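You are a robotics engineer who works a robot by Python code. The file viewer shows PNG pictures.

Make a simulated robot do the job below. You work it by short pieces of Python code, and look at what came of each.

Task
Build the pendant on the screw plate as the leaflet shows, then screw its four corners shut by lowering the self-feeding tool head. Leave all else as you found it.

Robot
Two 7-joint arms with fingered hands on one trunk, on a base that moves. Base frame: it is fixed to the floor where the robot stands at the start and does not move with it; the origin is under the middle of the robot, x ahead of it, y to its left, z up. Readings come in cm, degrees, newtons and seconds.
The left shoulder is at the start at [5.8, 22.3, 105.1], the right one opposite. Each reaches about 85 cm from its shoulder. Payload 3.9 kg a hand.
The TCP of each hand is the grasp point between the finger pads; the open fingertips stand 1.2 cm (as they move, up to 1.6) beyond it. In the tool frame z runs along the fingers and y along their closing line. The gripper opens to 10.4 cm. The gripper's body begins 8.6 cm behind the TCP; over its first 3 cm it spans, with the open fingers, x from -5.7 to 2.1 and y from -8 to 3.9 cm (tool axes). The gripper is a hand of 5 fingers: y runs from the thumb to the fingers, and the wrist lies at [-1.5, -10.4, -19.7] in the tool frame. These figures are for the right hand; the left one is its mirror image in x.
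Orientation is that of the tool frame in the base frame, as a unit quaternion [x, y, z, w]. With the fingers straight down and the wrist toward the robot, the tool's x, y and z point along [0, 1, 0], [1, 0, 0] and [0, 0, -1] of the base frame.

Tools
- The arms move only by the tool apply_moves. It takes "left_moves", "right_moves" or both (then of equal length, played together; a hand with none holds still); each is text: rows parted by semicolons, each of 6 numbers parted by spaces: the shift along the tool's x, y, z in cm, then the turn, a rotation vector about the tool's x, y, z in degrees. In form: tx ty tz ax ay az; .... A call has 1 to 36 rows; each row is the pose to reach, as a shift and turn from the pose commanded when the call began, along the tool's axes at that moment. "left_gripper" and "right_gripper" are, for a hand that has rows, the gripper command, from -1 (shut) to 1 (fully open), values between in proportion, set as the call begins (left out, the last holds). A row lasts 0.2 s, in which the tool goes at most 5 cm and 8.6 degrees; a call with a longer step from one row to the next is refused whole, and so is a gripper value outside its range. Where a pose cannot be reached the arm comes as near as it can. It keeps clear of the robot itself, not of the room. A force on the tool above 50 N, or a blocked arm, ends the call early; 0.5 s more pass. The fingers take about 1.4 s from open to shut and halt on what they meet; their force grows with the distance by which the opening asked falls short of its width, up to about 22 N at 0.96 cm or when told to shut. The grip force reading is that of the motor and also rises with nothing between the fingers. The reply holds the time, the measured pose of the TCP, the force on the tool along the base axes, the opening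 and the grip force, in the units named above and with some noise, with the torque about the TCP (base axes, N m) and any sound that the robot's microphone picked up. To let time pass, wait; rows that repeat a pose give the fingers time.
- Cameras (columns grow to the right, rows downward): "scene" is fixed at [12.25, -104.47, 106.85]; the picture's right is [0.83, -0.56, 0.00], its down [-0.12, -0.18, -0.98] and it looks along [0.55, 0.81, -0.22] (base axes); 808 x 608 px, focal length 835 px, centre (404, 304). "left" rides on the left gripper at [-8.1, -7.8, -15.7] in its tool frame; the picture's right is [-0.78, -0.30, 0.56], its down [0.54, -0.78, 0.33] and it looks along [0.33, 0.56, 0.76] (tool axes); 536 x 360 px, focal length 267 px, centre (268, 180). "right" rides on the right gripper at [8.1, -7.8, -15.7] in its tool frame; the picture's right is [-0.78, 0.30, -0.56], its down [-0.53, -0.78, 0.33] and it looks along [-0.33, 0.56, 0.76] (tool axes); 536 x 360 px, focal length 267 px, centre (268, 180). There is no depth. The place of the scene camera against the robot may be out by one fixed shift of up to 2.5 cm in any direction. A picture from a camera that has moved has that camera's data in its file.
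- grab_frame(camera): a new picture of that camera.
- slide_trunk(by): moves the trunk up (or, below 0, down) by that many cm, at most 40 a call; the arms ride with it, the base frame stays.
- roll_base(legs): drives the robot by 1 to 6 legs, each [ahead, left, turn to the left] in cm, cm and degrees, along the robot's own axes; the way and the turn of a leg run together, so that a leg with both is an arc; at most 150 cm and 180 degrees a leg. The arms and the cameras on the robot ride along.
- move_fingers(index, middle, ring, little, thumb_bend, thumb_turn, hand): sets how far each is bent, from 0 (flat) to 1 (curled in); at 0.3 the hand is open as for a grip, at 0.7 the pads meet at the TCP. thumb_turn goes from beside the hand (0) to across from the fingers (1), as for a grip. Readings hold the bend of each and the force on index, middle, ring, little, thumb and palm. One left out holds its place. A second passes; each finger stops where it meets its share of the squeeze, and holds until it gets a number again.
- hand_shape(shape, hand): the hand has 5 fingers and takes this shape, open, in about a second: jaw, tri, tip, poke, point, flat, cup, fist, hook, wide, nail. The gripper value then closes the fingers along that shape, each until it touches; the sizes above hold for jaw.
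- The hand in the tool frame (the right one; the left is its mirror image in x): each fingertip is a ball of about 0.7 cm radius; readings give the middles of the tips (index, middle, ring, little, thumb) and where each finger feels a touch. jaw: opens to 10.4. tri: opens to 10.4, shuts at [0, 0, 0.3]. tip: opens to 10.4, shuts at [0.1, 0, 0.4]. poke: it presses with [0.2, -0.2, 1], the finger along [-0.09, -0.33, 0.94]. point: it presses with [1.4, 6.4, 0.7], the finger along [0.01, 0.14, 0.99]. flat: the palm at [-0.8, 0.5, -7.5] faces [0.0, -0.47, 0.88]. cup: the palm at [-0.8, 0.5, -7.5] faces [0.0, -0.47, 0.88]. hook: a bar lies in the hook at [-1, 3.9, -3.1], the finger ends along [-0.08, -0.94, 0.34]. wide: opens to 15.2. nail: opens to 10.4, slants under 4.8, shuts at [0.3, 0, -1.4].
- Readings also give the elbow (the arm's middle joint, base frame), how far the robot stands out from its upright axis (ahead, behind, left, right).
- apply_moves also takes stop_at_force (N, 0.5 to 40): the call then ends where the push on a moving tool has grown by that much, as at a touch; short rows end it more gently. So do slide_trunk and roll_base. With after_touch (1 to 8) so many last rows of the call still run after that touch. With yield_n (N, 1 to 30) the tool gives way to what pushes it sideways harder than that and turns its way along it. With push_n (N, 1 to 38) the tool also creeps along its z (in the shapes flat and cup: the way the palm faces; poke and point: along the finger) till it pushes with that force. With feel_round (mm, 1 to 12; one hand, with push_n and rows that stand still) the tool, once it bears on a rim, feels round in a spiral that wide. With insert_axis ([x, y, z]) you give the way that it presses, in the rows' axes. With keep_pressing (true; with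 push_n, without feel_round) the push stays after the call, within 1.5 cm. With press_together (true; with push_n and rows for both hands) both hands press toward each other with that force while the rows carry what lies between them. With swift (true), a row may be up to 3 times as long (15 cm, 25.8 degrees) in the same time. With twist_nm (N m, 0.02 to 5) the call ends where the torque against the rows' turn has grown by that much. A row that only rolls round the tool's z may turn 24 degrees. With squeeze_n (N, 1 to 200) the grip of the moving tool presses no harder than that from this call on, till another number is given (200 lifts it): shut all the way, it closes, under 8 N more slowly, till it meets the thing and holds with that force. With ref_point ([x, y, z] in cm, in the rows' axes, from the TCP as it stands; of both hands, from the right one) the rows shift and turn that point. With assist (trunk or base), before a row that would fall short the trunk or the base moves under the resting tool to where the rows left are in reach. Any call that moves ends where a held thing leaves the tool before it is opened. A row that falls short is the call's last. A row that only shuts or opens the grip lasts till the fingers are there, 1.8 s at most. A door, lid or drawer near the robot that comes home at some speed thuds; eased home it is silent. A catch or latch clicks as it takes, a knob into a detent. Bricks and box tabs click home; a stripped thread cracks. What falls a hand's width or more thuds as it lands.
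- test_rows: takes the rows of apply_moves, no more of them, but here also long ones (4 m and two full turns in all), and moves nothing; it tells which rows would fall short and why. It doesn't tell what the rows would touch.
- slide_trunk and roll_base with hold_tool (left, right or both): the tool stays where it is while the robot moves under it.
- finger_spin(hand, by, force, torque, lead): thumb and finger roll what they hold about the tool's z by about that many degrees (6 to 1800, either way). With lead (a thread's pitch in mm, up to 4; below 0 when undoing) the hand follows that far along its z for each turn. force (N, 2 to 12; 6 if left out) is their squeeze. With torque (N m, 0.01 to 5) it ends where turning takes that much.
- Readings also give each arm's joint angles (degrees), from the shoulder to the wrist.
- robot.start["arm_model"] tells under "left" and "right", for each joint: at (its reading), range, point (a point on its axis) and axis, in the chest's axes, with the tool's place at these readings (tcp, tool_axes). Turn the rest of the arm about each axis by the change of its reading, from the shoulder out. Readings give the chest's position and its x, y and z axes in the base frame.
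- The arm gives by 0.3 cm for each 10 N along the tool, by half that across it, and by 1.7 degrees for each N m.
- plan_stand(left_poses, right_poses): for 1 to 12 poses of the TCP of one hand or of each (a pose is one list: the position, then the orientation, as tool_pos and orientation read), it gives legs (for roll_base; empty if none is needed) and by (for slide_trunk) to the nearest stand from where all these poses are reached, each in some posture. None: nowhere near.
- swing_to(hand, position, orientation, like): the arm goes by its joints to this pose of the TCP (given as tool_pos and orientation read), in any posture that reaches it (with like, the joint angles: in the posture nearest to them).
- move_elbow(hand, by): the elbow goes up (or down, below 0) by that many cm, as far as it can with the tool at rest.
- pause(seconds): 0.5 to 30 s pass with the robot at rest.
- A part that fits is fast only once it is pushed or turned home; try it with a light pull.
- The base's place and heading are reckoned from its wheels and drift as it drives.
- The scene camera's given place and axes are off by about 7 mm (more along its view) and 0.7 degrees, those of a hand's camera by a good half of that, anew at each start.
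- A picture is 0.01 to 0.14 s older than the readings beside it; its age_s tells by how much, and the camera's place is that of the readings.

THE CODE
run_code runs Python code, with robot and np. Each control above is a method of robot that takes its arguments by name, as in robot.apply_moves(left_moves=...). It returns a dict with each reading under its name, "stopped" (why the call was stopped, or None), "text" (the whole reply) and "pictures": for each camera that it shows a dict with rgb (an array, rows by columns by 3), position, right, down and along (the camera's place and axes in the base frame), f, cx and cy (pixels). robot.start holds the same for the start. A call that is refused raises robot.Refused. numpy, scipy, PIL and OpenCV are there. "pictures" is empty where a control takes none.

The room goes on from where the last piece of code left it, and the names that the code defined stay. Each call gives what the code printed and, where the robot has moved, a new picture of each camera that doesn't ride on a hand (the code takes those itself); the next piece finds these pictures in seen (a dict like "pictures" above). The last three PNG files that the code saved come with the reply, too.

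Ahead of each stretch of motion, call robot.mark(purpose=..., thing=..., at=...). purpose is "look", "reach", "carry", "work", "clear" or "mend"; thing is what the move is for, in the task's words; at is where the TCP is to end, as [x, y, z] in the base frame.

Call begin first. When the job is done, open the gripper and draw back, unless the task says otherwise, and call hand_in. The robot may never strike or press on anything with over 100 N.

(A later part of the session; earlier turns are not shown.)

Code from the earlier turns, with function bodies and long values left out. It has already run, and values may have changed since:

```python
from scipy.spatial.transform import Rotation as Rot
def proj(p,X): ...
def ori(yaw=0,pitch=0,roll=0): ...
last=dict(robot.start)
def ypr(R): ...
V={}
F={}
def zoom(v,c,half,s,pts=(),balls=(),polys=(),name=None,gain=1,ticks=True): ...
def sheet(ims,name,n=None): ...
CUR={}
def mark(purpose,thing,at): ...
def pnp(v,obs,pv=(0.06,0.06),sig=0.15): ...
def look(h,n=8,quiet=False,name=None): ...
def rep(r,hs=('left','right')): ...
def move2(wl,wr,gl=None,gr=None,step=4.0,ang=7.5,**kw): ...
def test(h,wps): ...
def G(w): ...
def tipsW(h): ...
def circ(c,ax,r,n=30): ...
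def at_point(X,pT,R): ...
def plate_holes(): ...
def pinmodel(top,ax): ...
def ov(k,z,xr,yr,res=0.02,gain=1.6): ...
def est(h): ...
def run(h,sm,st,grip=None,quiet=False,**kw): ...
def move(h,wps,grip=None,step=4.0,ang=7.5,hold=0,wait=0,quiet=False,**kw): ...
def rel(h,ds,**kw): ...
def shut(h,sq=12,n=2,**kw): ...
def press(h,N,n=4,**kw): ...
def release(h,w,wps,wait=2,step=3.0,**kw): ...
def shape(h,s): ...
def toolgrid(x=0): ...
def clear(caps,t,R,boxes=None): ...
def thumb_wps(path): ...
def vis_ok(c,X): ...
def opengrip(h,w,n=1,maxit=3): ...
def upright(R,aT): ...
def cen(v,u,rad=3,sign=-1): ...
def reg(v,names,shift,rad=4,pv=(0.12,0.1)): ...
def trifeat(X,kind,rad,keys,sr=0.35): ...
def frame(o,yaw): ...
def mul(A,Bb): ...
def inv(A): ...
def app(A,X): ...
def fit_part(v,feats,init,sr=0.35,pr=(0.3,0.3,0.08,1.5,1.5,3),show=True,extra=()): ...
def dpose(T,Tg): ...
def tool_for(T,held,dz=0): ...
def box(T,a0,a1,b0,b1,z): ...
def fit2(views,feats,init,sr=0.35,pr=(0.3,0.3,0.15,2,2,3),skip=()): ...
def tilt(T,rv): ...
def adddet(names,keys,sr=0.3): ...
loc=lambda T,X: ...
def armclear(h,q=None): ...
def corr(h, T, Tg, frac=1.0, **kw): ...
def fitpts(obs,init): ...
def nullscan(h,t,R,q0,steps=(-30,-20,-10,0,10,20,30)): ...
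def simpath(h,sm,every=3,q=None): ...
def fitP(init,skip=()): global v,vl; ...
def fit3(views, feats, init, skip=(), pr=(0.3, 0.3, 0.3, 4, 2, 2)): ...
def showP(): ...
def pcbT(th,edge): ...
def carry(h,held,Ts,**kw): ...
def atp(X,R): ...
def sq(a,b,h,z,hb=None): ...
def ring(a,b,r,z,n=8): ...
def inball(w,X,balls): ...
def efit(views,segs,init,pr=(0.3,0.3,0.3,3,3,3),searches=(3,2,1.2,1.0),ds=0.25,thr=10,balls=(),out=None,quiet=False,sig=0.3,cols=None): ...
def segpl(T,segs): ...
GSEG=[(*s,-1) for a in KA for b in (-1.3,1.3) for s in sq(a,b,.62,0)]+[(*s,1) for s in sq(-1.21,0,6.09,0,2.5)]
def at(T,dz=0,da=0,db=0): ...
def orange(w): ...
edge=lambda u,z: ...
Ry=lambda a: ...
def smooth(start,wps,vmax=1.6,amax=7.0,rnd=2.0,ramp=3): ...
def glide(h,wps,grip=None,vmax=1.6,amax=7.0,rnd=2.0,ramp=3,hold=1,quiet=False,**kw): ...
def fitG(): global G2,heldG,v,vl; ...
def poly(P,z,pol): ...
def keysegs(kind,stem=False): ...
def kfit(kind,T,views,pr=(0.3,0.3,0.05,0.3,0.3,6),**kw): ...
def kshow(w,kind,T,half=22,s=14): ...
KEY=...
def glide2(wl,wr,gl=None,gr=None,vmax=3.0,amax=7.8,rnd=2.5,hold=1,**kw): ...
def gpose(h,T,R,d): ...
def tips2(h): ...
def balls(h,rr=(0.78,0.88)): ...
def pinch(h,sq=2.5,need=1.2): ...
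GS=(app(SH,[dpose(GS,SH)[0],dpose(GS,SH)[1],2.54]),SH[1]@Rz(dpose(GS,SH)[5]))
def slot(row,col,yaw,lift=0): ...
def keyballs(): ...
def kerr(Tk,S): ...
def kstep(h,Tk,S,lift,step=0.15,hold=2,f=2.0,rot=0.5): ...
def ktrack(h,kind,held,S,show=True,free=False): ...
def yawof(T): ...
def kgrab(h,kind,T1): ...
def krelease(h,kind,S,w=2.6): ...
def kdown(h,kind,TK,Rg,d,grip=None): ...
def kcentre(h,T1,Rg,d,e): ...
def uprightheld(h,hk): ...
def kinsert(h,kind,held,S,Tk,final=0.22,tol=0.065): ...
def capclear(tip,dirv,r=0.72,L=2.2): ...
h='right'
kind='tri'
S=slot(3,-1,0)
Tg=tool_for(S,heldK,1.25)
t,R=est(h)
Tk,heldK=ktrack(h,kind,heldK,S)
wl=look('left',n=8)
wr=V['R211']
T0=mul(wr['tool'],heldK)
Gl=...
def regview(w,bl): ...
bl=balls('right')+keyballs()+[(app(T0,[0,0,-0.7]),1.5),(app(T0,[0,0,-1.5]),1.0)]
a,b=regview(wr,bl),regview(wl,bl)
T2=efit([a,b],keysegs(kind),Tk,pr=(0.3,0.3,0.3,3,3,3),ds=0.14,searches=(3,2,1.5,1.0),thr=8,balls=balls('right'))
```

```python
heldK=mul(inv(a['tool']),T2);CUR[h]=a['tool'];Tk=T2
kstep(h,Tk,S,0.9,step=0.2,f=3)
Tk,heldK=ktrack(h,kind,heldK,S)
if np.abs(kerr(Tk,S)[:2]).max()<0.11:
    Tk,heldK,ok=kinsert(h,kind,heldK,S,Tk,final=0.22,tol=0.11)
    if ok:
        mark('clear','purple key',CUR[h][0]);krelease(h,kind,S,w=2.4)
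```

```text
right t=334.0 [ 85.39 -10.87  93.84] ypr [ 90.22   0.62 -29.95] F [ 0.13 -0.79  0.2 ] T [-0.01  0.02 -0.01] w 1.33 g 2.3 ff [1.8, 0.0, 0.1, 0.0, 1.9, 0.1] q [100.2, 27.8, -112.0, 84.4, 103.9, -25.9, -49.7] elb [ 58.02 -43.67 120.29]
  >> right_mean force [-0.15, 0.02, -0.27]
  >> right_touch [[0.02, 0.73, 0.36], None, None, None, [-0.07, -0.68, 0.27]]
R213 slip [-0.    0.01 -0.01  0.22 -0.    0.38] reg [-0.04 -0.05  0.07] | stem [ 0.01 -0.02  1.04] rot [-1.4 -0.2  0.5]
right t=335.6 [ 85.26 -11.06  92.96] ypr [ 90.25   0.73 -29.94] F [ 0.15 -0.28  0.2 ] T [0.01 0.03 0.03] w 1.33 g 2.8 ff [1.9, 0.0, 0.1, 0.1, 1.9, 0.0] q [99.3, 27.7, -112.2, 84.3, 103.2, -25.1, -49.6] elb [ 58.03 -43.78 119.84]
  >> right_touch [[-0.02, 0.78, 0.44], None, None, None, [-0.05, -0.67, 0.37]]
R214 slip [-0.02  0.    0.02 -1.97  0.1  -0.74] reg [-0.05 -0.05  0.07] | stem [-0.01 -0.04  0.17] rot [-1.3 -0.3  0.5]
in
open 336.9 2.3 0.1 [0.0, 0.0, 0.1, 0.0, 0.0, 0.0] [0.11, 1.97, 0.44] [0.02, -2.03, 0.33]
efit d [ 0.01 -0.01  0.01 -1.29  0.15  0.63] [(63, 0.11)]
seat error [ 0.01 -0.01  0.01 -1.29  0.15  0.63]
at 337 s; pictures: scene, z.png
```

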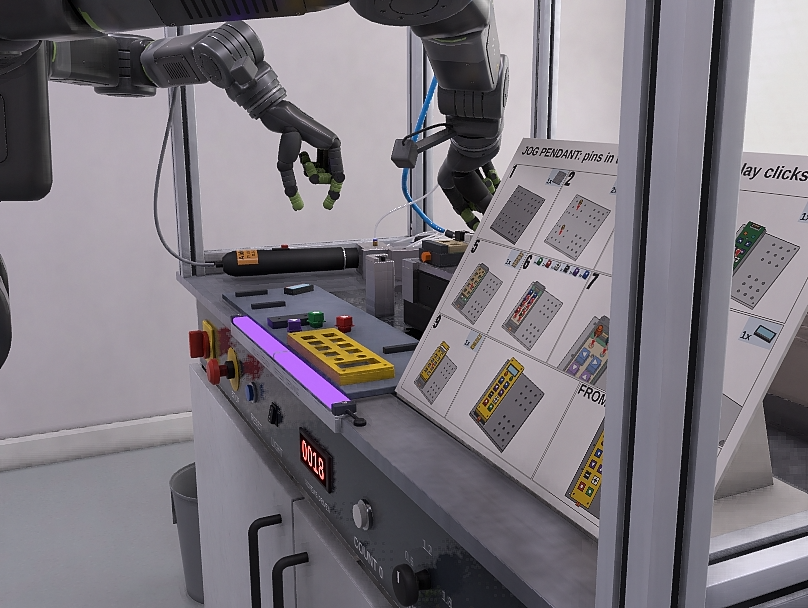

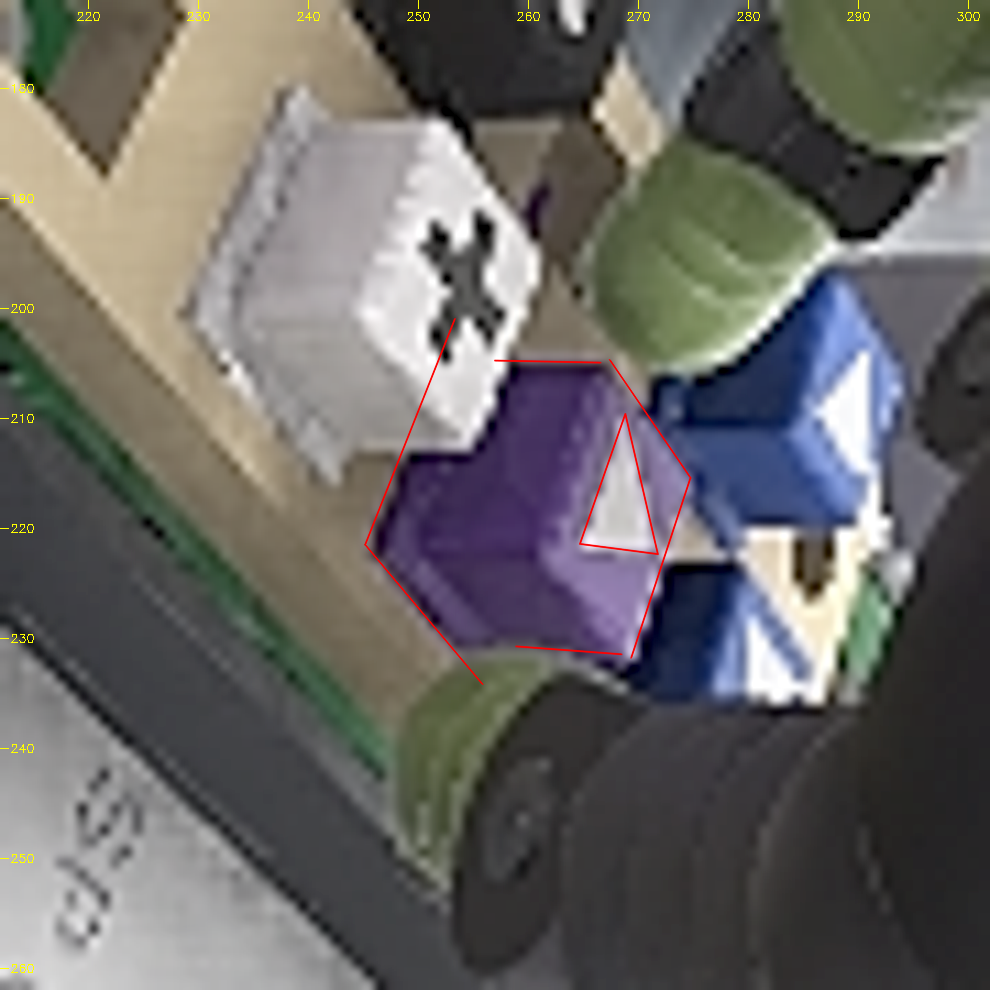

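```python
h='right'
for nm,yw,row,col in (('R',18.8,1,1),('R',108.8,1,1),('G',10.5,1,-1),('G',100.5,1,-1)):
    TK=KEY[nm][1];Rg=ori(yw);g=gpose(h,TK,Rg,0.28);st=est(h)
    sm=smooth(st,[(st[0]+[-0.5,0,3.5],st[1]),([76,-10,96],ori((90+yw)/2,0,-15)),(g[0]+[0.5,0,7],Rg),(g[0],Rg)],3,7,2,3)
    print(nm,yw,len(sm));q=simpath(h,sm,every=5)
    S=slot(row,col,0);tg=(S[0]+[0,0,0.1],ori(90))
    sm=smooth(g,[(g[0]+[0,0,5],Rg),([72,-9,95],ori((90+yw)/2)),(tg[0]+[-1,0,3],tg[1]),tg],3,7,2,3);q=simpath(h,sm,every=5,q=q)
print(robot.start['arm_model']['right'])
```

```text
R 18.8 17
0 [ 85.2 -10.9  93.9] [ 100.   28. -112.   84.  104.  -26.  -50.] 0.01 elb [ 58. -44. 120.] [23.4, 9.9, 11.4]
5 [ 78.9 -10.3  96.1] [ 117.   23. -126.  101.   73.  -26.   21.] 0.0 elb [ 57. -42. 129.] [30.1, 17.3, 17.2]
10 [71.  -9.2 92.8] [ 111.   23. -119.  115.   53.  -51.   74.] 0.0 elb [ 58. -42. 126.] [27.2, 21.1, 21.4]
15 [66.4 -8.5 84.2] [  97.   20. -121.  118.   37.  -63.  101.] 0.0 elb [ 60. -40. 118.] [20.9, 18.8, 21.6]
16 [66.3 -8.5 83.2] [  95.   20. -121.  118.   36.  -63.  102.] 0.02 elb [ 60. -40. 118.] [20.4, 18.4, 21.3]
0 [66.3 -8.5 84.2] [  97.   20. -121.  118.   37.  -63.  101.] 0.02 elb [ 60. -40. 118.] [20.9, 18.8, 21.6]
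5 [70.  -8.8 92.6] [ 112.   26. -122.  114.   60.  -39.   65.] 0.01 elb [ 57. -43. 126.] [28.0, 19.6, 19.6]
10 [76.6 -8.6 95.6] [ 104.   26. -110.   87.  118.  -42.  -28.] 0.01 elb [ 58. -43. 122.] [24.6, 13.9, 15.6]
14 [80.5 -8.4 92.9] [  94.   19. -102.   66.  126.  -56.  -55.] 0.02 elb [ 60. -39. 117.] [20.2, 10.3, 15.3]
R 108.8 12
0 [ 85.2 -10.9  93.9] [ 100.   28. -112.   84.  104.  -26.  -50.] 0.01 elb [ 58. -44. 120.] [23.4, 9.9, 11.5]
5 [73.6 -9.6 94.5] [ 100.   30. -106.   93.  119.  -45.  -56.] 0.0 elb [ 57. -45. 120.] [24.1, 13.1, 14.4]
10 [66.3 -8.5 84.2] [  90.   26. -110.   93.  121.  -45.  -61.] 0.0 elb [ 58. -43. 115.] [20.1, 10.4, 14.0]
11 [66.3 -8.5 83.2] [  89.   26. -110.   92.  120.  -44.  -61.] 0.01 elb [ 58. -43. 114.] [19.8, 10.1, 13.8]
0 [66.3 -8.5 84.1] [  90.   26. -110.   93.  121.  -45.  -61.] 0.01 elb [ 58. -43. 115.] [20.1, 10.4, 14.0]
5 [71.8 -9.  94.6] [ 100.   27. -105.   88.  127.  -52.  -53.] 0.0 elb [ 58. -43. 120.] [23.3, 13.1, 15.2]
10 [80.5 -8.4 92.9] [  95.   19. -104.   66.  129.  -55.  -56.] 0.01 elb [ 60. -39. 118.] [20.6, 10.5, 15.3]
G 10.5 18
0 [ 85.2 -10.9  93.9] [ 100.   28. -112.   84.  104.  -26.  -50.] 0.01 elb [ 58. -44. 120.] [23.4, 9.9, 11.4]
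5 [ 79.4 -10.4  96.2] [ 116.   23. -126.  101.   71.  -27.   22.] 0.01 elb [ 57. -42. 128.] [29.9, 17.2, 17.2]
10 [71.2 -7.8 93.6] [ 111.   20. -118.  114.   54.  -54.   76.] 0.0 elb [ 58. -40. 126.] [27.3, 22.2, 23.4]
15 [64.1 -4.7 86.1] [  99.   10. -118.  118.   44.  -74.  112.] 0.0 elb [ 61. -34. 120.] [20.8, 20.4, 27.3]
17 [63.9 -4.7 83.2] [  95.    9. -120.  116.   40.  -73.  114.] 0.02 elb [ 61. -34. 117.] [19.4, 19.2, 26.6]
0 [63.9 -4.7 84.2] [  96.    9. -120.  117.   41.  -73.  114.] 0.02 elb [ 61. -34. 118.] [19.9, 19.6, 26.9]
5 [68.7 -7.3 92.2] [ 110.   23. -119.  116.   54.  -48.   78.] 0.01 elb [ 58. -41. 125.] [26.7, 21.2, 22.3]
10 [75.5 -9.9 95.4] [ 108.   29. -115.   94.  112.  -36.  -14.] 0.01 elb [ 57. -44. 124.] [26.5, 14.3, 14.9]
15 [ 80.5 -11.   92.9] [  94.   22. -102.   68.  126.  -57.  -57.] 0.02 elb [ 59. -41. 117.] [20.7, 9.3, 13.3]
G 100.5 13
0 [ 85.2 -10.9  93.9] [ 100.   28. -112.   84.  104.  -26.  -50.] 0.01 elb [ 58. -44. 120.] [23.4, 9.9, 11.5]
5 [73.6 -8.9 94.8] [ 103.   30. -109.   96.  115.  -39.  -46.] 0.0 elb [ 57. -45. 122.] [24.9, 14.2, 15.4]
10 [64.1 -4.7 86.2] [  96.   23. -114.  100.  114.  -35.  -40.] 0.0 elb [ 59. -41. 118.] [21.0, 14.4, 18.4]
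12 [63.9 -4.7 83.2] [  93.   22. -116.   98.  112.  -32.  -41.] 0.01 elb [ 59. -41. 116.] [20.0, 13.4, 17.7]
0 [63.9 -4.7 84.2] [  94.   22. -115.   99.  113.  -33.  -41.] 0.01 elb [ 59. -41. 117.] [20.3, 13.8, 18.0]
5 [71.  -8.5 94.2] [ 100.   28. -107.   91.  124.  -48.  -47.] 0.0 elb [ 58. -44. 121.] [23.6, 13.6, 15.4]
10 [ 80.5 -11.   92.9] [  95.   22. -104.   68.  129.  -56.  -58.] 0.02 elb [ 59. -41. 118.] [21.0, 9.4, 13.3]
{'at': [3.84, 122.99, 24.97, 129.16, 95.79, -58.12, 56.46], 'range': [[-66.0, 170.0], [-23.0, 147.0], [-147.0, 147.0], [2.0, 144.0], [-164.0, 164.0], [-115.0, 115.0], [-172.0, 172.0]], 'point': [[3.83, -15.27, 0.06], [3.83, -22.22, 0.06], [3.47, -30.46, 5.41], [4.37, -49.22, 18.71], [12.25, -43.38, 19.87], [26.77, -28.83, 19.43], [30.78, -28.83, 15.65]], 'axis': [[-0.0001, -1.0, 0.0008], [-0.9977, 0.0001, -0.0685], [-0.0374, -0.8383, 0.5439], [-0.4732, 0.4942, 0.7293], [0.7061, 0.7078, -0.0215], [0.5718, -0.552, 0.6069], [0.7276, -0.0005, -0.686]], 'slides': [False, False, False, False, False, False, False], 'tcp': [40.39, -27.34, 1.74], 'tool_axes': [[-0.0001, 1.0, -0.0008], [0.9857, 0.0002, 0.1682], [0.1682, -0.0008, -0.9857]]}
at 337 s; pictures: none, as the robot has not moved
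```

```python
kind='sq';TK=KEY['R'][1];Rg=ori(108.8);g=gpose(h,TK,Rg,0.3);st=est(h)
mark('reach','red key',g[0])
r=glide(h,[(st[0]+[-0.6,0,3.6],st[1]),([76,-10,96.5],ori(97,0,-15)),(g[0]+[1.2,0,8],Rg),(g[0]+[0,0,2.2],Rg)],vmax=3.0,rnd=2.0,hold=2)
T1,e=kdown(h,kind,TK,Rg,0.3)
```

```text
right t=339.9 [66.09 -8.44 85.35] ypr [108.96  -0.22   0.13] F [0.86 0.34 0.6 ] T [-0.02 -0.02 -0.01] w 2.33 g 0.1 ff [0.1, 0.0, 0.1, 0.0, 0.1, 0.0] q [91.9, 26.6, -110.6, 94.3, 121.3, -45.0, -59.5] elb [ 58.66 -43.2  116.33]
  >> right_mean force [0.13, 0.22, -0.13]
right t=341.4 [66.38 -8.65 83.18] ypr [109.07  -0.02  -0.23] F [-0.02  0.1   0.  ] T [ 0.04  0.01 -0.01] w 2.33 g 0.0 ff [0.0, 0.1, 0.0, 0.0, 0.0, 0.1] q [88.9, 26.4, -110.4, 92.3, 120.3, -44.2, -61.6] elb [ 58.3  -43.2  114.46]
  >> right_mean force [0.22, 0.08, 0.0]
key moved [0.   0.01 0.   0.   0.   0.9 ] pinch offset (tool) [-0.06 -0.1   0.25] [0.11, 1.97, 0.44] [0.02, -2.03, 0.33]
at 341 s; pictures: scene, z.png
```

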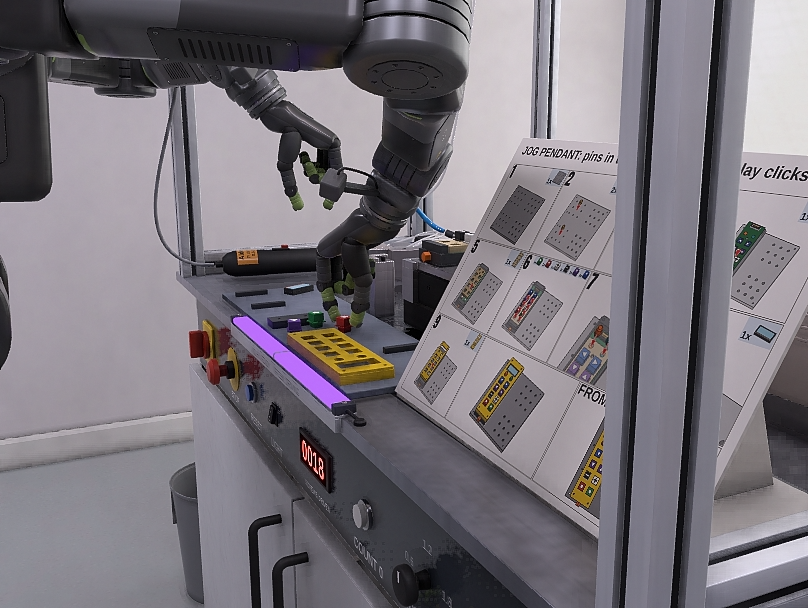

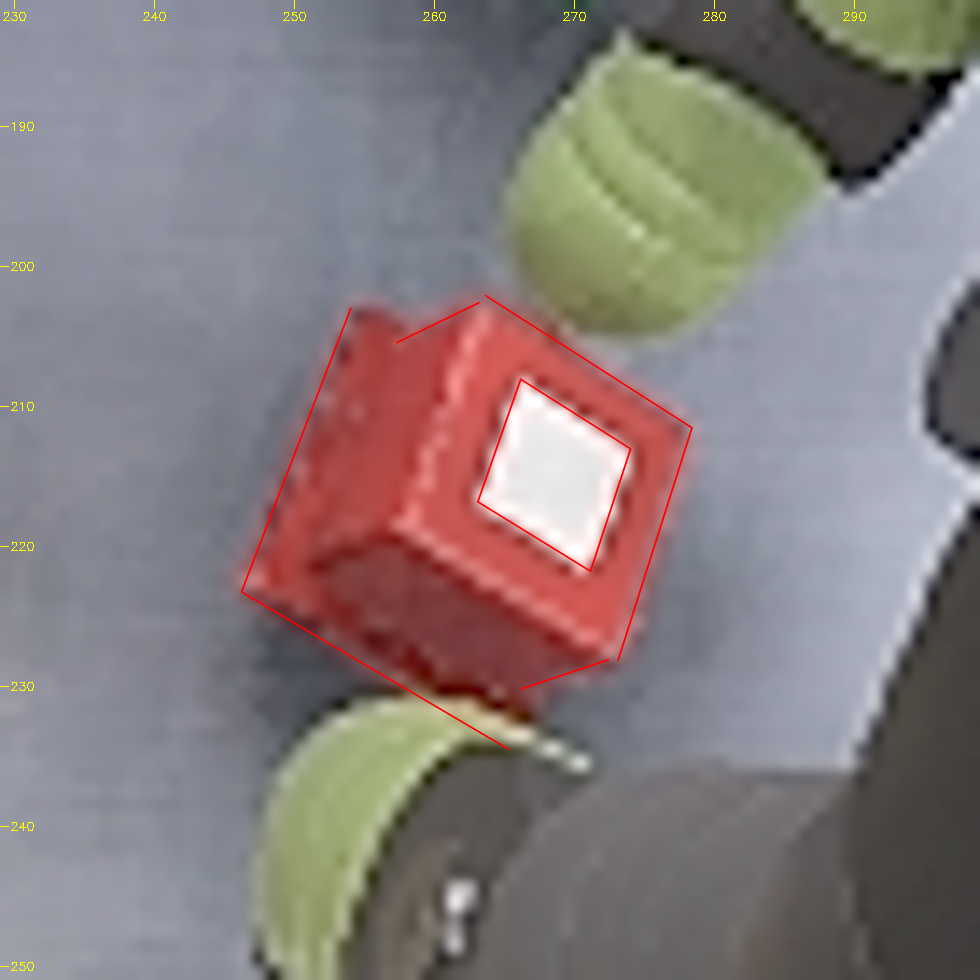

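```python
F['kR']['gone']=True
heldK=uprightheld(h,kgrab(h,kind,T1))
S=slot(1,1,0);Tg=tool_for(S,heldK,1.25);print(Tg[0],ypr(Tg[1]))
f=last['right_finger forces']
if min(f[0],f[4])>1.2 and abs(heldK[0][0])<0.35:
    mark('carry','red key',Tg[0]);t,R=est(h)
    r=glide(h,[(t+[0,0,4.5],R),([70.5,-8.5,94.5],ori(100)),(Tg[0]+[-2.0,0,2.2],Tg[1]),(Tg[0]+[0,0,1.3],Tg[1]),Tg],vmax=2.6,rnd=1.8,hold=2)
    Tk,heldK=ktrack(h,kind,heldK,S)
```

```text
right t=342.6 [66.38 -8.68 83.18] ypr [109.07  -0.02  -0.23] F [ 0.02 -0.1   0.4 ] T [-0.02  0.05  0.01] w 1.14 g 2.8 ff [2.2, 0.0, 0.0, 0.1, 2.2, 0.0] q [88.9, 26.4, -110.4, 92.3, 120.3, -44.2, -61.6] elb [ 58.3  -43.2  114.46]
  >> right_mean force [0.06, 0.25, 0.3]
  >> right_touch [[0.07, 0.58, 0.31], None, None, None, [-0.02, -0.91, 0.29]]
[[0.13, 1.11, 0.38], [-0.88, -0.31, -5.08], [-2.5, -0.69, -5.89], [-3.6, -0.78, -6.49], [-0.03, -1.59, 0.3]]
grab moved [-0.08  0.23 -0.   -0.12 -0.11 -0.2 ]
held [0.07 0.34 0.11]
[80.58 -8.75 94.17] [89.17  0.01 -0.14]
right t=345.8 [80.52 -8.89 94.09] ypr [88.99  0.12 -0.1 ] F [-0.46 -0.28 -0.3 ] T [-0.01 -0.01  0.04] w 1.29 g 3.2 ff [1.9, 0.0, 0.0, 0.0, 2.0, 0.0] q [96.5, 19.8, -104.4, 67.3, 128.8, -54.4, -55.0] elb [ 59.66 -39.5  119.23]
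  >> right_mean force [0.26, -0.06, -0.17]
  >> right_touch [[0.11, 0.67, 0.36], None, None, None, [0.1, -0.89, 0.37]]
R219 slip [ 0.01  0.07  0.   -0.12 -0.08  0.09] reg [-0.01 -0.01  0.04] | stem [0.12 0.04 1.2 ] rot [-0.  -0.1 -0.2]
at 346 s; pictures: scene, z.png
```

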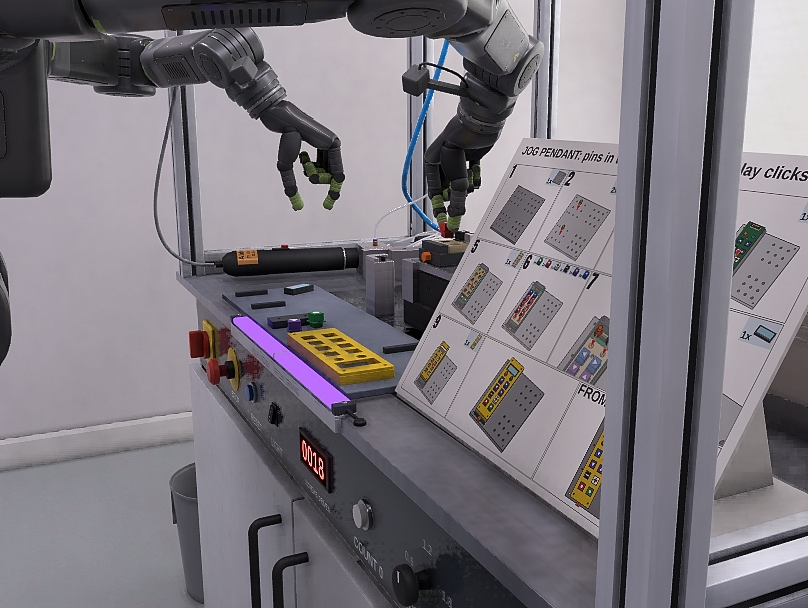

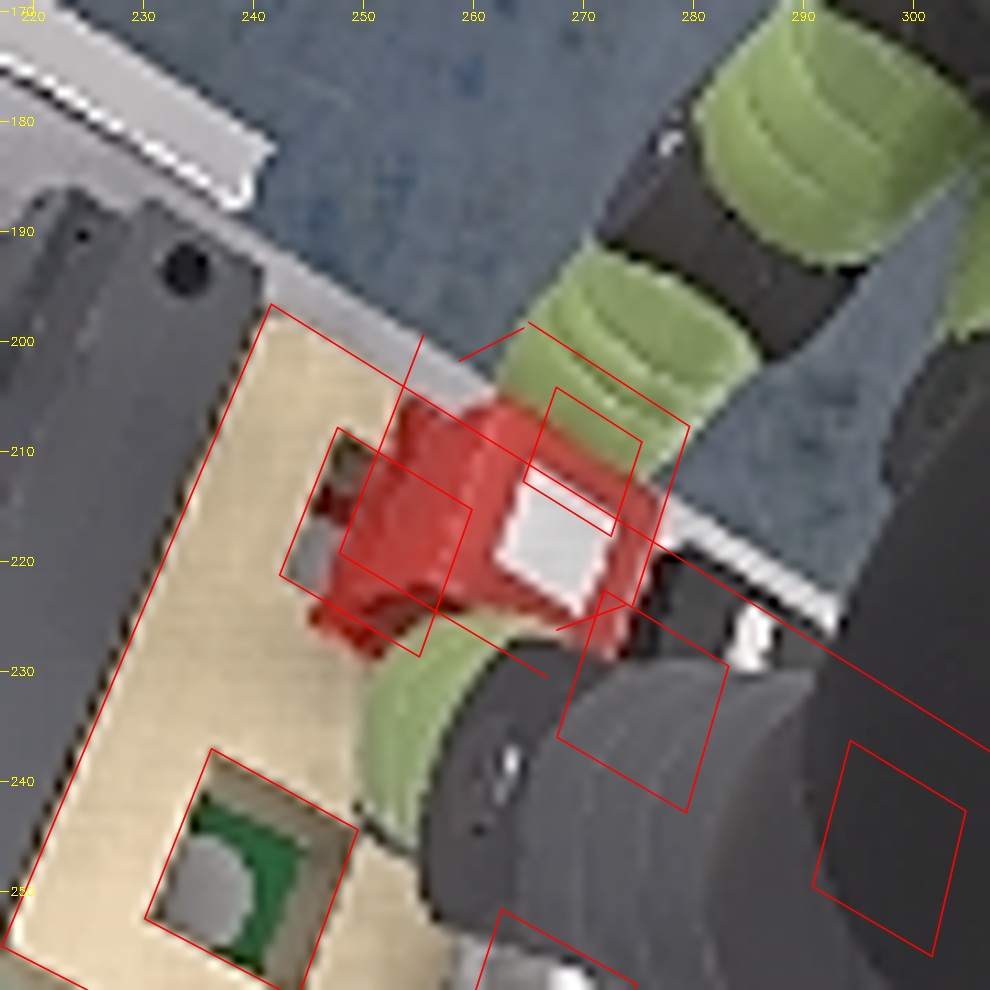

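```python
def ktwo(h,kind,held,S,wr=None,pr=(0.25,0.25,0.15,3,3,3),other=True):
    o='left' if h=='right' else 'right'
    wr=wr or look(h,n=6,quiet=True);T0=mul(wr['tool'],held)
    bl=balls(h)+keyballs()+[(app(T0,[0,0,-0.7]),1.5),(app(T0,[0,0,-1.5]),1.0)]
    vs=[regview(wr,bl)]
    if other: vs.append(regview(look(o,n=6,quiet=True),bl))
    T0=mul(vs[0]['tool'],held)
    T2=efit(vs,keysegs(kind),T0,pr=pr,ds=0.14,searches=(2.5,2,1.5,1.0),thr=8,balls=balls(h))
    print('stem',kerr(T2,S),'rot',Rot.from_matrix(T2[1]@S[1].T).as_rotvec(degrees=True))
    sheet([zoom(v,proj(v,app(T2,[0,0,-1])),22,15,polys=segpl(T2,keysegs(kind,True)(v,T2)),gain=1.5) for v in vs],'z.png')
    hk=mul(inv(vs[0]['tool']),T2);print('held',hk[0]);CUR[h]=vs[0]['tool'];return T2,hk
Tk,hk=ktwo(h,kind,(np.array([0.05,-0.15,0.11]),heldK[1]),S,wr=V['R219'])
```

```text
efit d [-0.06 -0.1   0.1   2.67 -0.02 -0.94] [(59, 0.16), (57, 0.26)]
stem [ 0.07 -0.52  1.3 ] rot [ 2.67 -0.07 -1.12]
held [ 0.11 -0.25  0.01]
at 346 s; pictures: z.png
```

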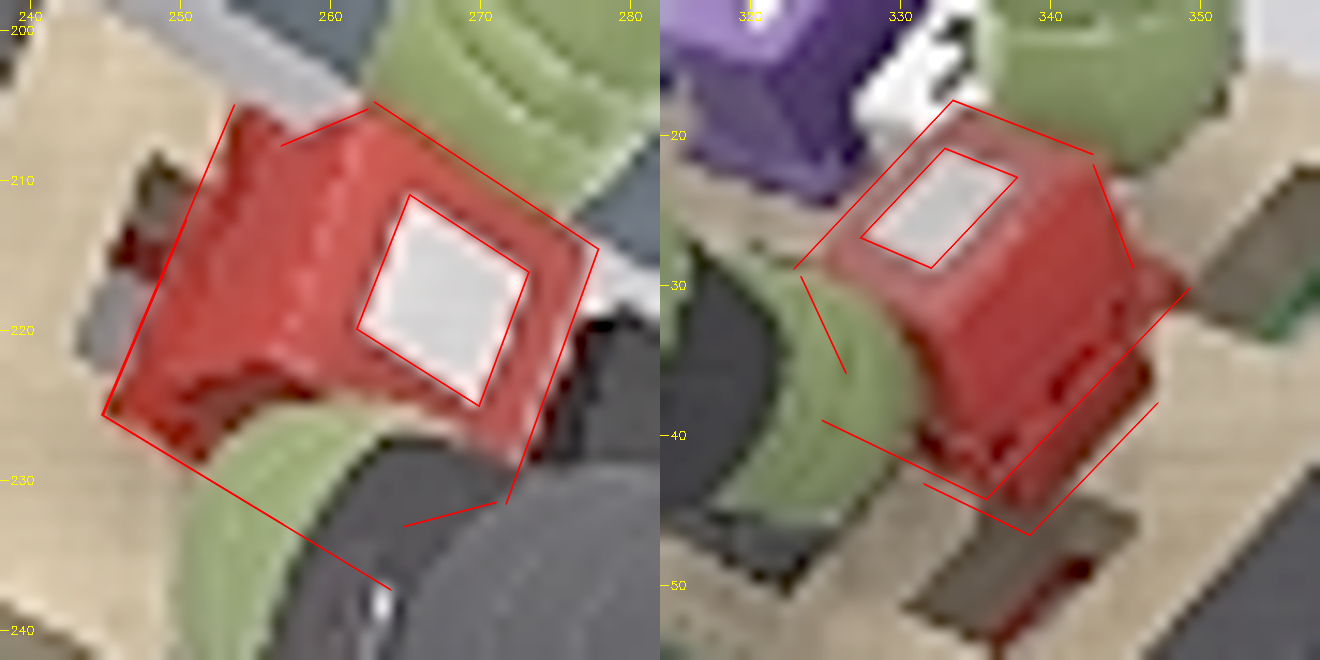

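```python
heldK=hk
kstep(h,Tk,S,0.95,step=0.25,f=3)
Tk,heldK=ktwo(h,kind,heldK,S,pr=(0.1,0.1,0.1,2,2,2))
```

```text
right t=347.0 [80.61 -8.3  93.83] ypr [89.91 -1.14 -0.09] F [ 0.46  0.28 -0.7 ] T [0.02 0.   0.02] w 1.29 g 2.6 ff [2.0, 0.0, 0.1, 0.0, 2.0, 0.0] q [96.3, 18.2, -104.6, 66.0, 128.3, -55.3, -55.2] elb [ 59.79 -38.59 118.88]
  >> right_mean force [0.17, 0.37, -0.1]
  >> right_touch [[0.13, 0.65, 0.41], None, None, None, [0.11, -0.88, 0.3]]
efit d [-0.01  0.    0.    0.11  1.22 -0.95] [(59, 0.2), (56, 0.16)]
stem [-0.06  0.02  0.95] rot [ 1.63  1.23 -1.08]
held [ 0.12 -0.25  0.01]
at 347 s; pictures: scene, z.png
```

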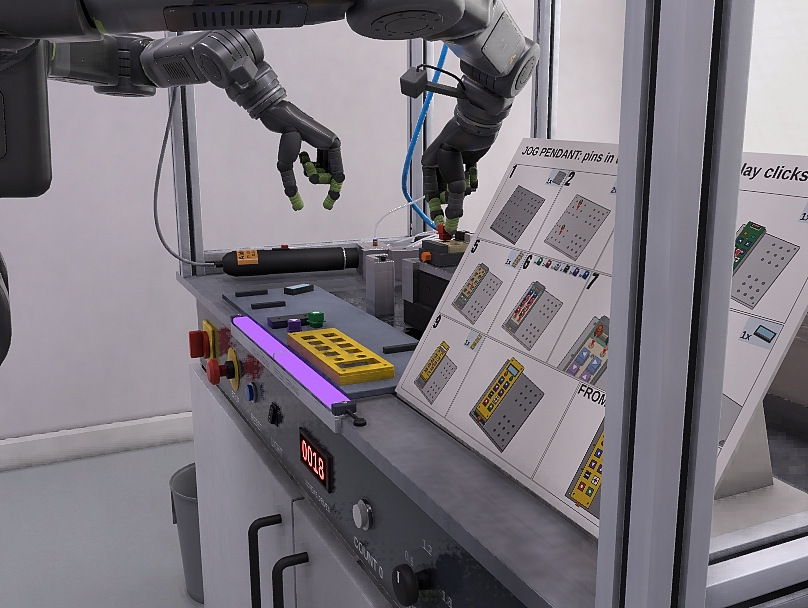

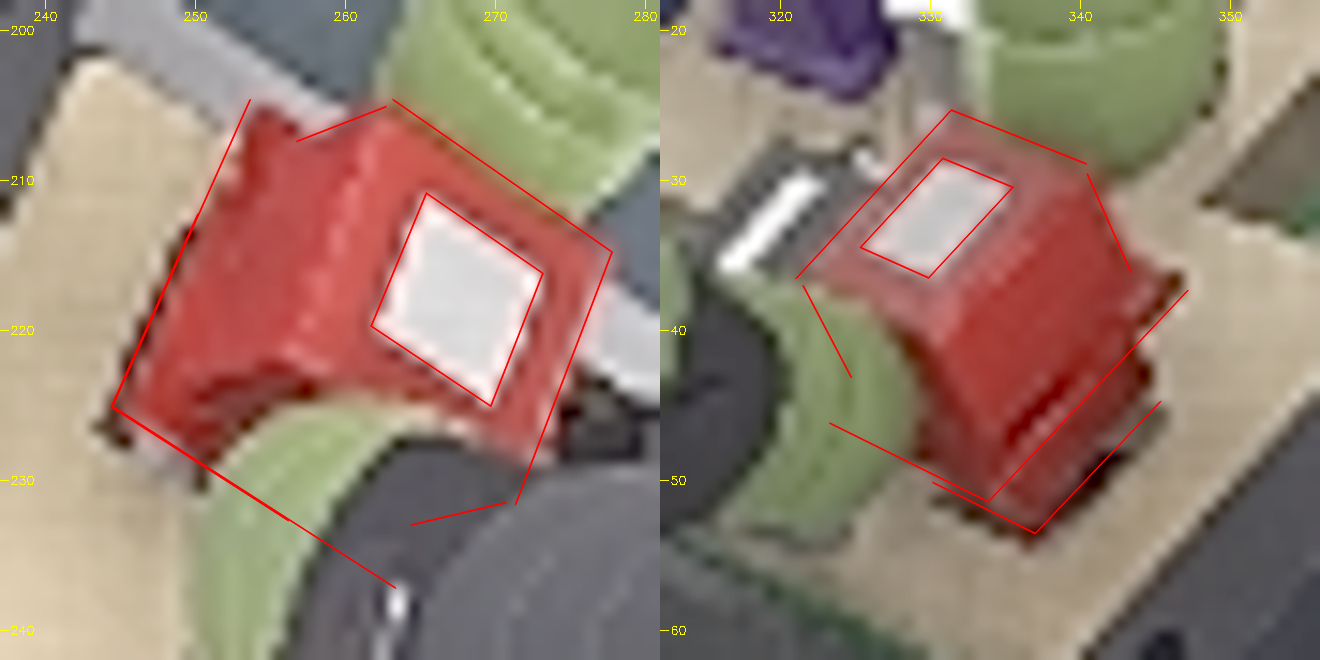

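```python
Tk,heldK,ok=kinsert(h,kind,heldK,S,Tk,final=0.2,tol=0.1)
if ok:
    mark('clear','red key',CUR[h][0]);krelease(h,kind,S,w=2.3)
```

```text
right t=349.0 [80.62 -8.37 93.09] ypr [91.17 -1.15  0.03] F [-0.02  0.1   1.3 ] T [-0.02  0.01 -0.04] w 1.01 g 2.7 ff [1.0, 0.0, 0.1, 0.0, 1.0, 0.0] q [95.2, 17.7, -104.1, 64.6, 128.2, -56.0, -56.9] elb [ 59.88 -38.42 118.61]
  >> right_touch [[0.08, 0.66, 0.33], None, None, None, [0.02, -0.78, 0.32]]
R223 slip [-0.09 -0.02  0.32  0.42  8.2   0.02] reg [-0.09 -0.04  0.01] | stem [-0.24 -0.01  0.58] rot [ 1.9  9.6 -0.3]
NOT IN
at 349 s; pictures: scene, z.png
```

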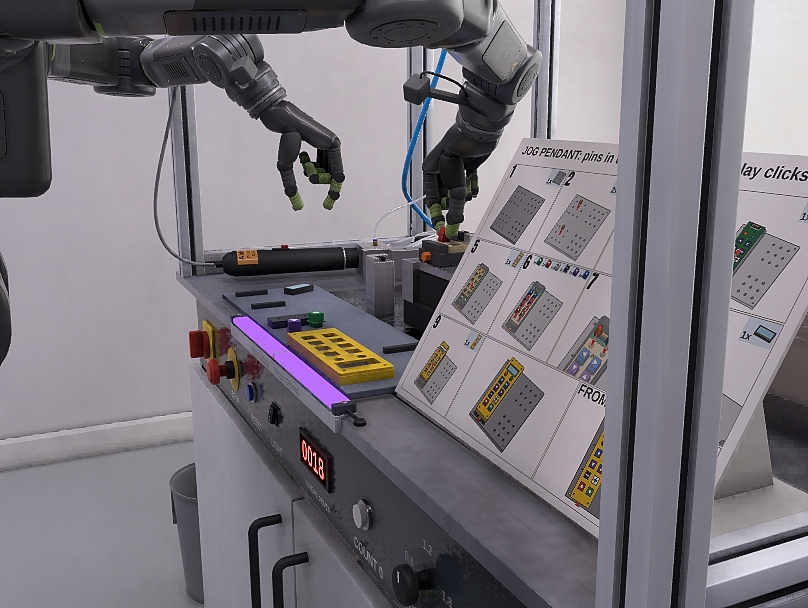

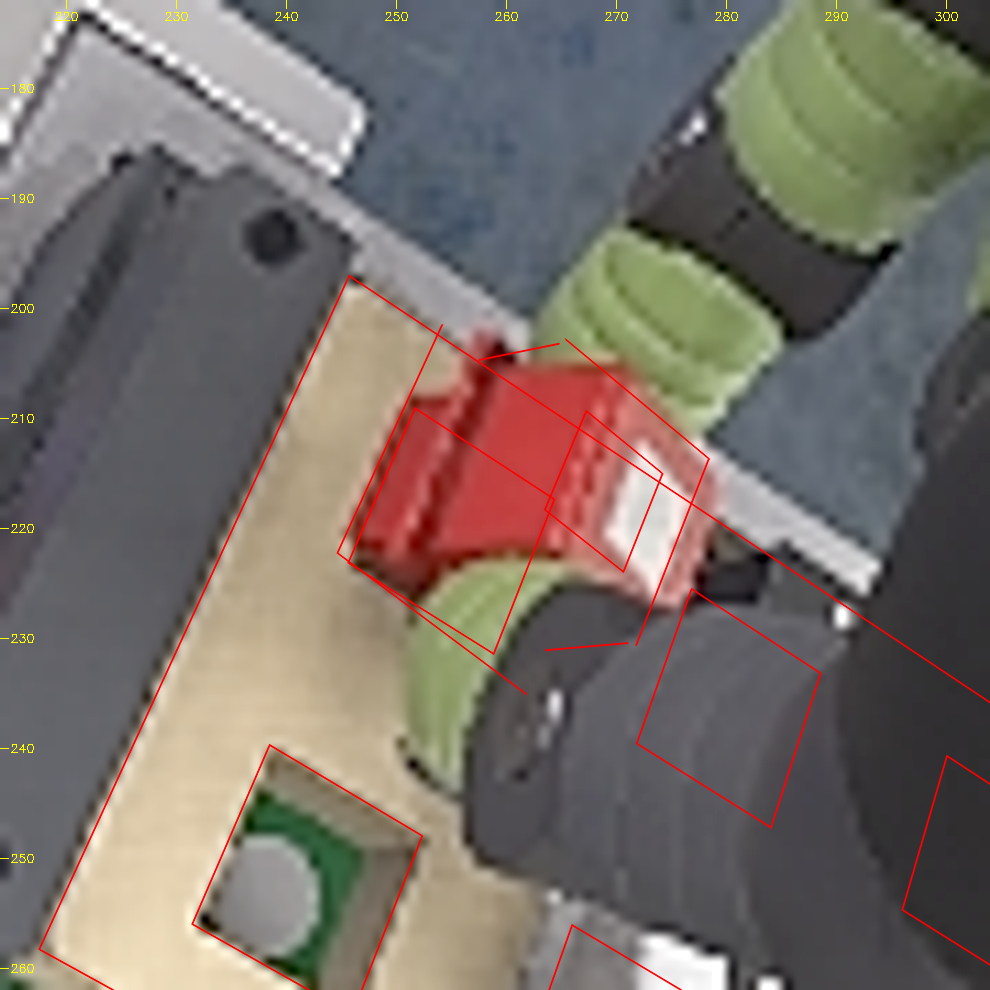

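```python
wr=V['R223'];wl=look('left',n=8,quiet=True)
T0=mul(wr['tool'],heldK)
bl=balls(h)+keyballs()+[(app(T0,[0,0,-0.7]),1.5),(app(T0,[0,0,-1.5]),1.0)]
a,b=regview(wr,bl),regview(wl,bl)
sheet([zoom(v,proj(v,app(T0,[0,0,-1])),22,15,gain=1.5) for v in (a,b)],'a.png')
best=[]
for ang in (12,18,24,30):
  for dz in (0.5,0.75):
    Ti=(S[0]+[np.sin(np.radians(ang))*1.98-0.45,0,dz],Rot.from_rotvec([0,ang,0],degrees=True).as_matrix()@S[1])
    T2=efit([a,b],keysegs(kind),Ti,pr=(0.4,0.3,0.3,5,8,4),ds=0.14,searches=(3,2,1.5,1.0),thr=8,balls=balls(h))
    best.append(T2);print(ang,dz,kerr(T2,S),Rot.from_matrix(T2[1]@S[1].T).as_rotvec(degrees=True))
```

```text
efit d [ 0.28  0.03  0.04  0.88 12.01 -1.56] [(45, 0.27), (52, 0.19)]
12 0.5 [-0.56  0.07  0.71] [ 1.04 24.01 -1.47]
efit d [ 0.28  0.03 -0.21  0.89 11.91 -1.81] [(45, 0.3), (56, 0.21)]
12 0.75 [-0.56  0.08  0.71] [ 1.08 23.91 -1.71]
efit d [ 0.08  0.03  0.04  0.54  5.99 -2.03] [(46, 0.27), (55, 0.22)]
18 0.5 [-0.56  0.07  0.71] [ 0.86 23.99 -1.94]
efit d [ 0.39  0.02 -0.35  1.02 10.62 -0.06] [(51, 0.26), (44, 0.34)]
18 0.75 [-0.4   0.06  0.64] [ 1.03 28.62  0.1 ]
efit d [ 0.2   0.04 -0.12  0.34  4.12 -0.46] [(54, 0.24), (45, 0.27)]
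24 0.5 [-0.38  0.06  0.61] [ 0.44 28.12 -0.38]
efit d [ 0.2   0.03 -0.36  0.37  5.02 -0.49] [(52, 0.24), (43, 0.28)]
24 0.75 [-0.41  0.04  0.64] [ 0.47 29.02 -0.4 ]
efit d [ 0.02  0.03 -0.12  0.22 -1.45 -0.58] [(54, 0.23), (44, 0.28)]
30 0.5 [-0.39  0.05  0.62] [ 0.36 28.55 -0.51]
efit d [ 0.11 -0.04 -0.34  1.74  5.95  1.63] [(49, 0.25), (38, 0.18)]
30 0.75 [-0.51 -0.02  0.78] [ 1.27 35.94  2.06]
at 349 s; pictures: a.png
```

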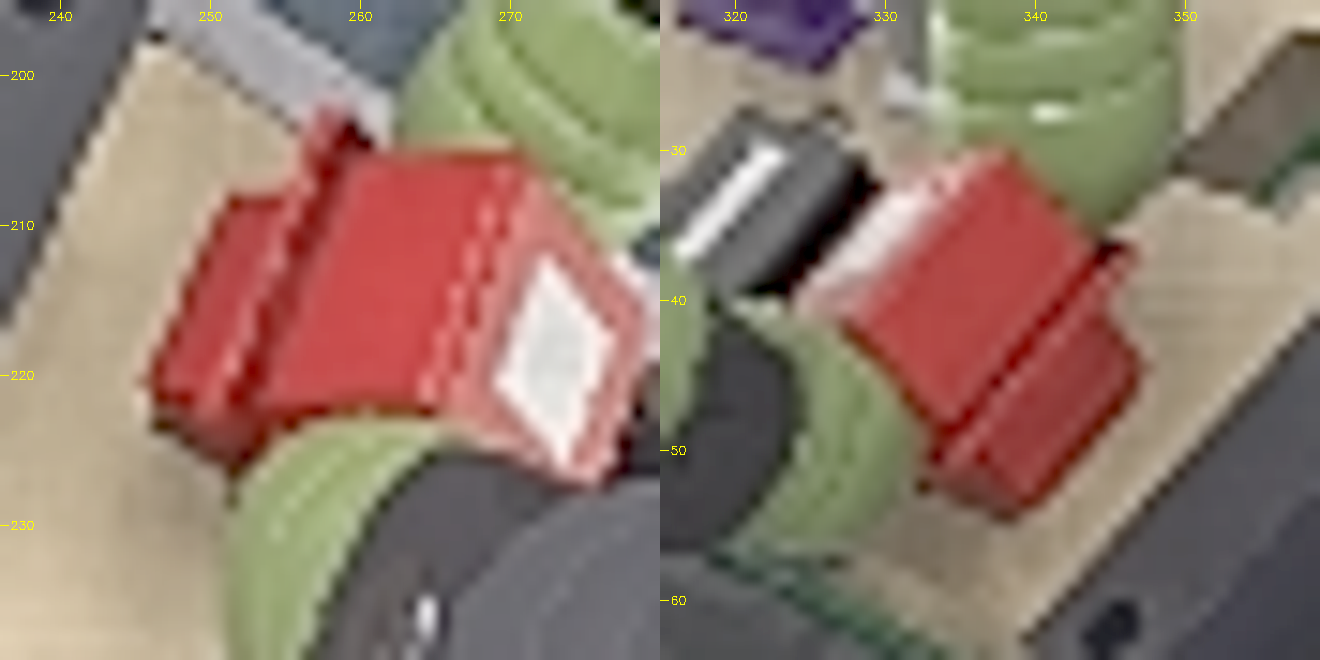

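```python
T2=best[6];heldK=mul(inv(a['tool']),T2);print(heldK[0])
mark('mend','red key',CUR[h][0]+[0,0,0.7])
st=est(h);r=move(h,[(st[0]+[0,0,0.7],st[1])],step=0.25,hold=2)
Tk,heldK=ktwo(h,kind,heldK,S,pr=(0.2,0.2,0.2,3,8,3))
```

```text
[-0.27 -0.17 -0.15]
right t=350.1 [80.63 -8.23 93.65] ypr [91.05 -1.15  0.03] F [ 0.02 -0.1   0.9 ] T [ 0.   -0.02  0.03] w 1.09 g 2.4 ff [1.9, 0.0, 0.0, 0.0, 1.9, 0.0] q [95.8, 18.0, -103.8, 65.2, 128.1, -56.4, -56.2] elb [ 60.19 -38.45 118.73]
  >> right_mean force [-0.03, -0.16, -0.4]
  >> right_touch [[0.17, 0.72, 0.42], None, None, None, [0.14, -0.71, 0.34]]
efit d [-0.02  0.04 -0.05 -0.37 -0.42  1.71] [(47, 0.18), (47, 0.29)]
stem [-0.5   0.14  1.31] rot [-0.23 28.16  0.83]
held [-0.25 -0.12 -0.1 ]
at 350 s; pictures: scene, z.png
```

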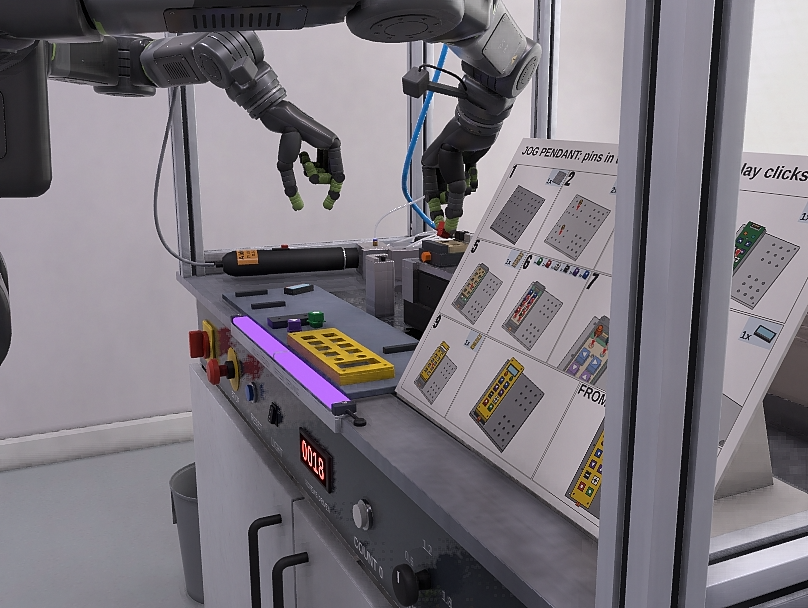

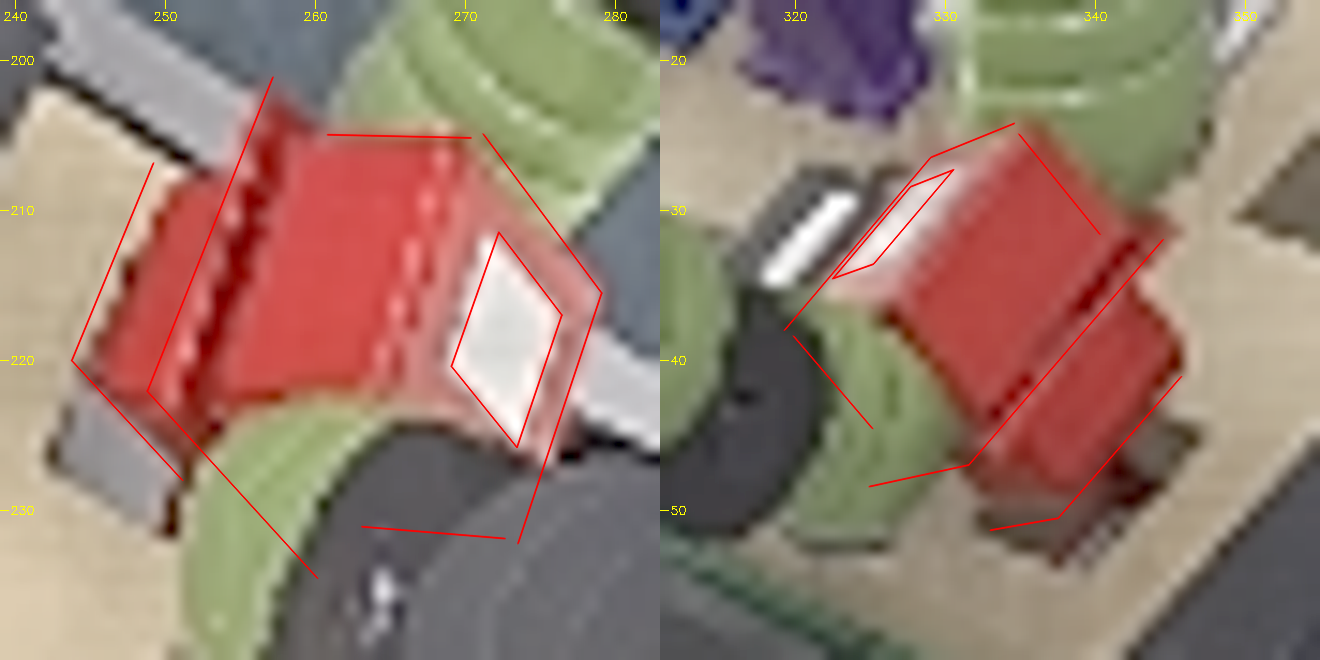

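```python
Rk=Rot.from_matrix(Tk[1]@S[1].T).as_rotvec(degrees=True)
mid=(S[0]+[0.22,0.05,1.3],Rot.from_rotvec(Rk/2,degrees=True).as_matrix()@S[1])
end=(S[0]+[0.02,0,1.05],S[1])
mark('mend','red key',tool_for(end,heldK)[0])
r=carry(h,heldK,[mid,end],step=0.3,ang=5,hold=2)
Tk,heldK=ktwo(h,kind,heldK,S,pr=(0.15,0.15,0.15,3,5,3))
```

```text
right t=351.9 [80.26 -8.48 93.66] ypr [ 89.9   -0.73 -28.41] F [-0.06 -1.53 -0.3 ] T [-0.01  0.02 -0.02] w 1.09 g 2.3 ff [1.8, 0.1, 0.0, 0.0, 1.7, 0.1] q [109.4, 23.8, -123.7, 94.8, 93.0, -18.9, -27.2] elb [ 58.05 -42.05 124.86]
  >> right_mean force [0.05, -0.09, 0.12]
  >> right_touch [[0.05, 0.64, 0.43], None, None, None, [0.02, -0.79, 0.27]]
efit d [-0.01 -0.02 -0.01 -1.08 -1.89  0.22] [(52, 0.19), (50, 0.24)]
stem [ 0.   -0.14  1.04] rot [-1.18 -2.17  0.55]
held [-0.23 -0.14 -0.09]
at 352 s; pictures: scene, z.png
```

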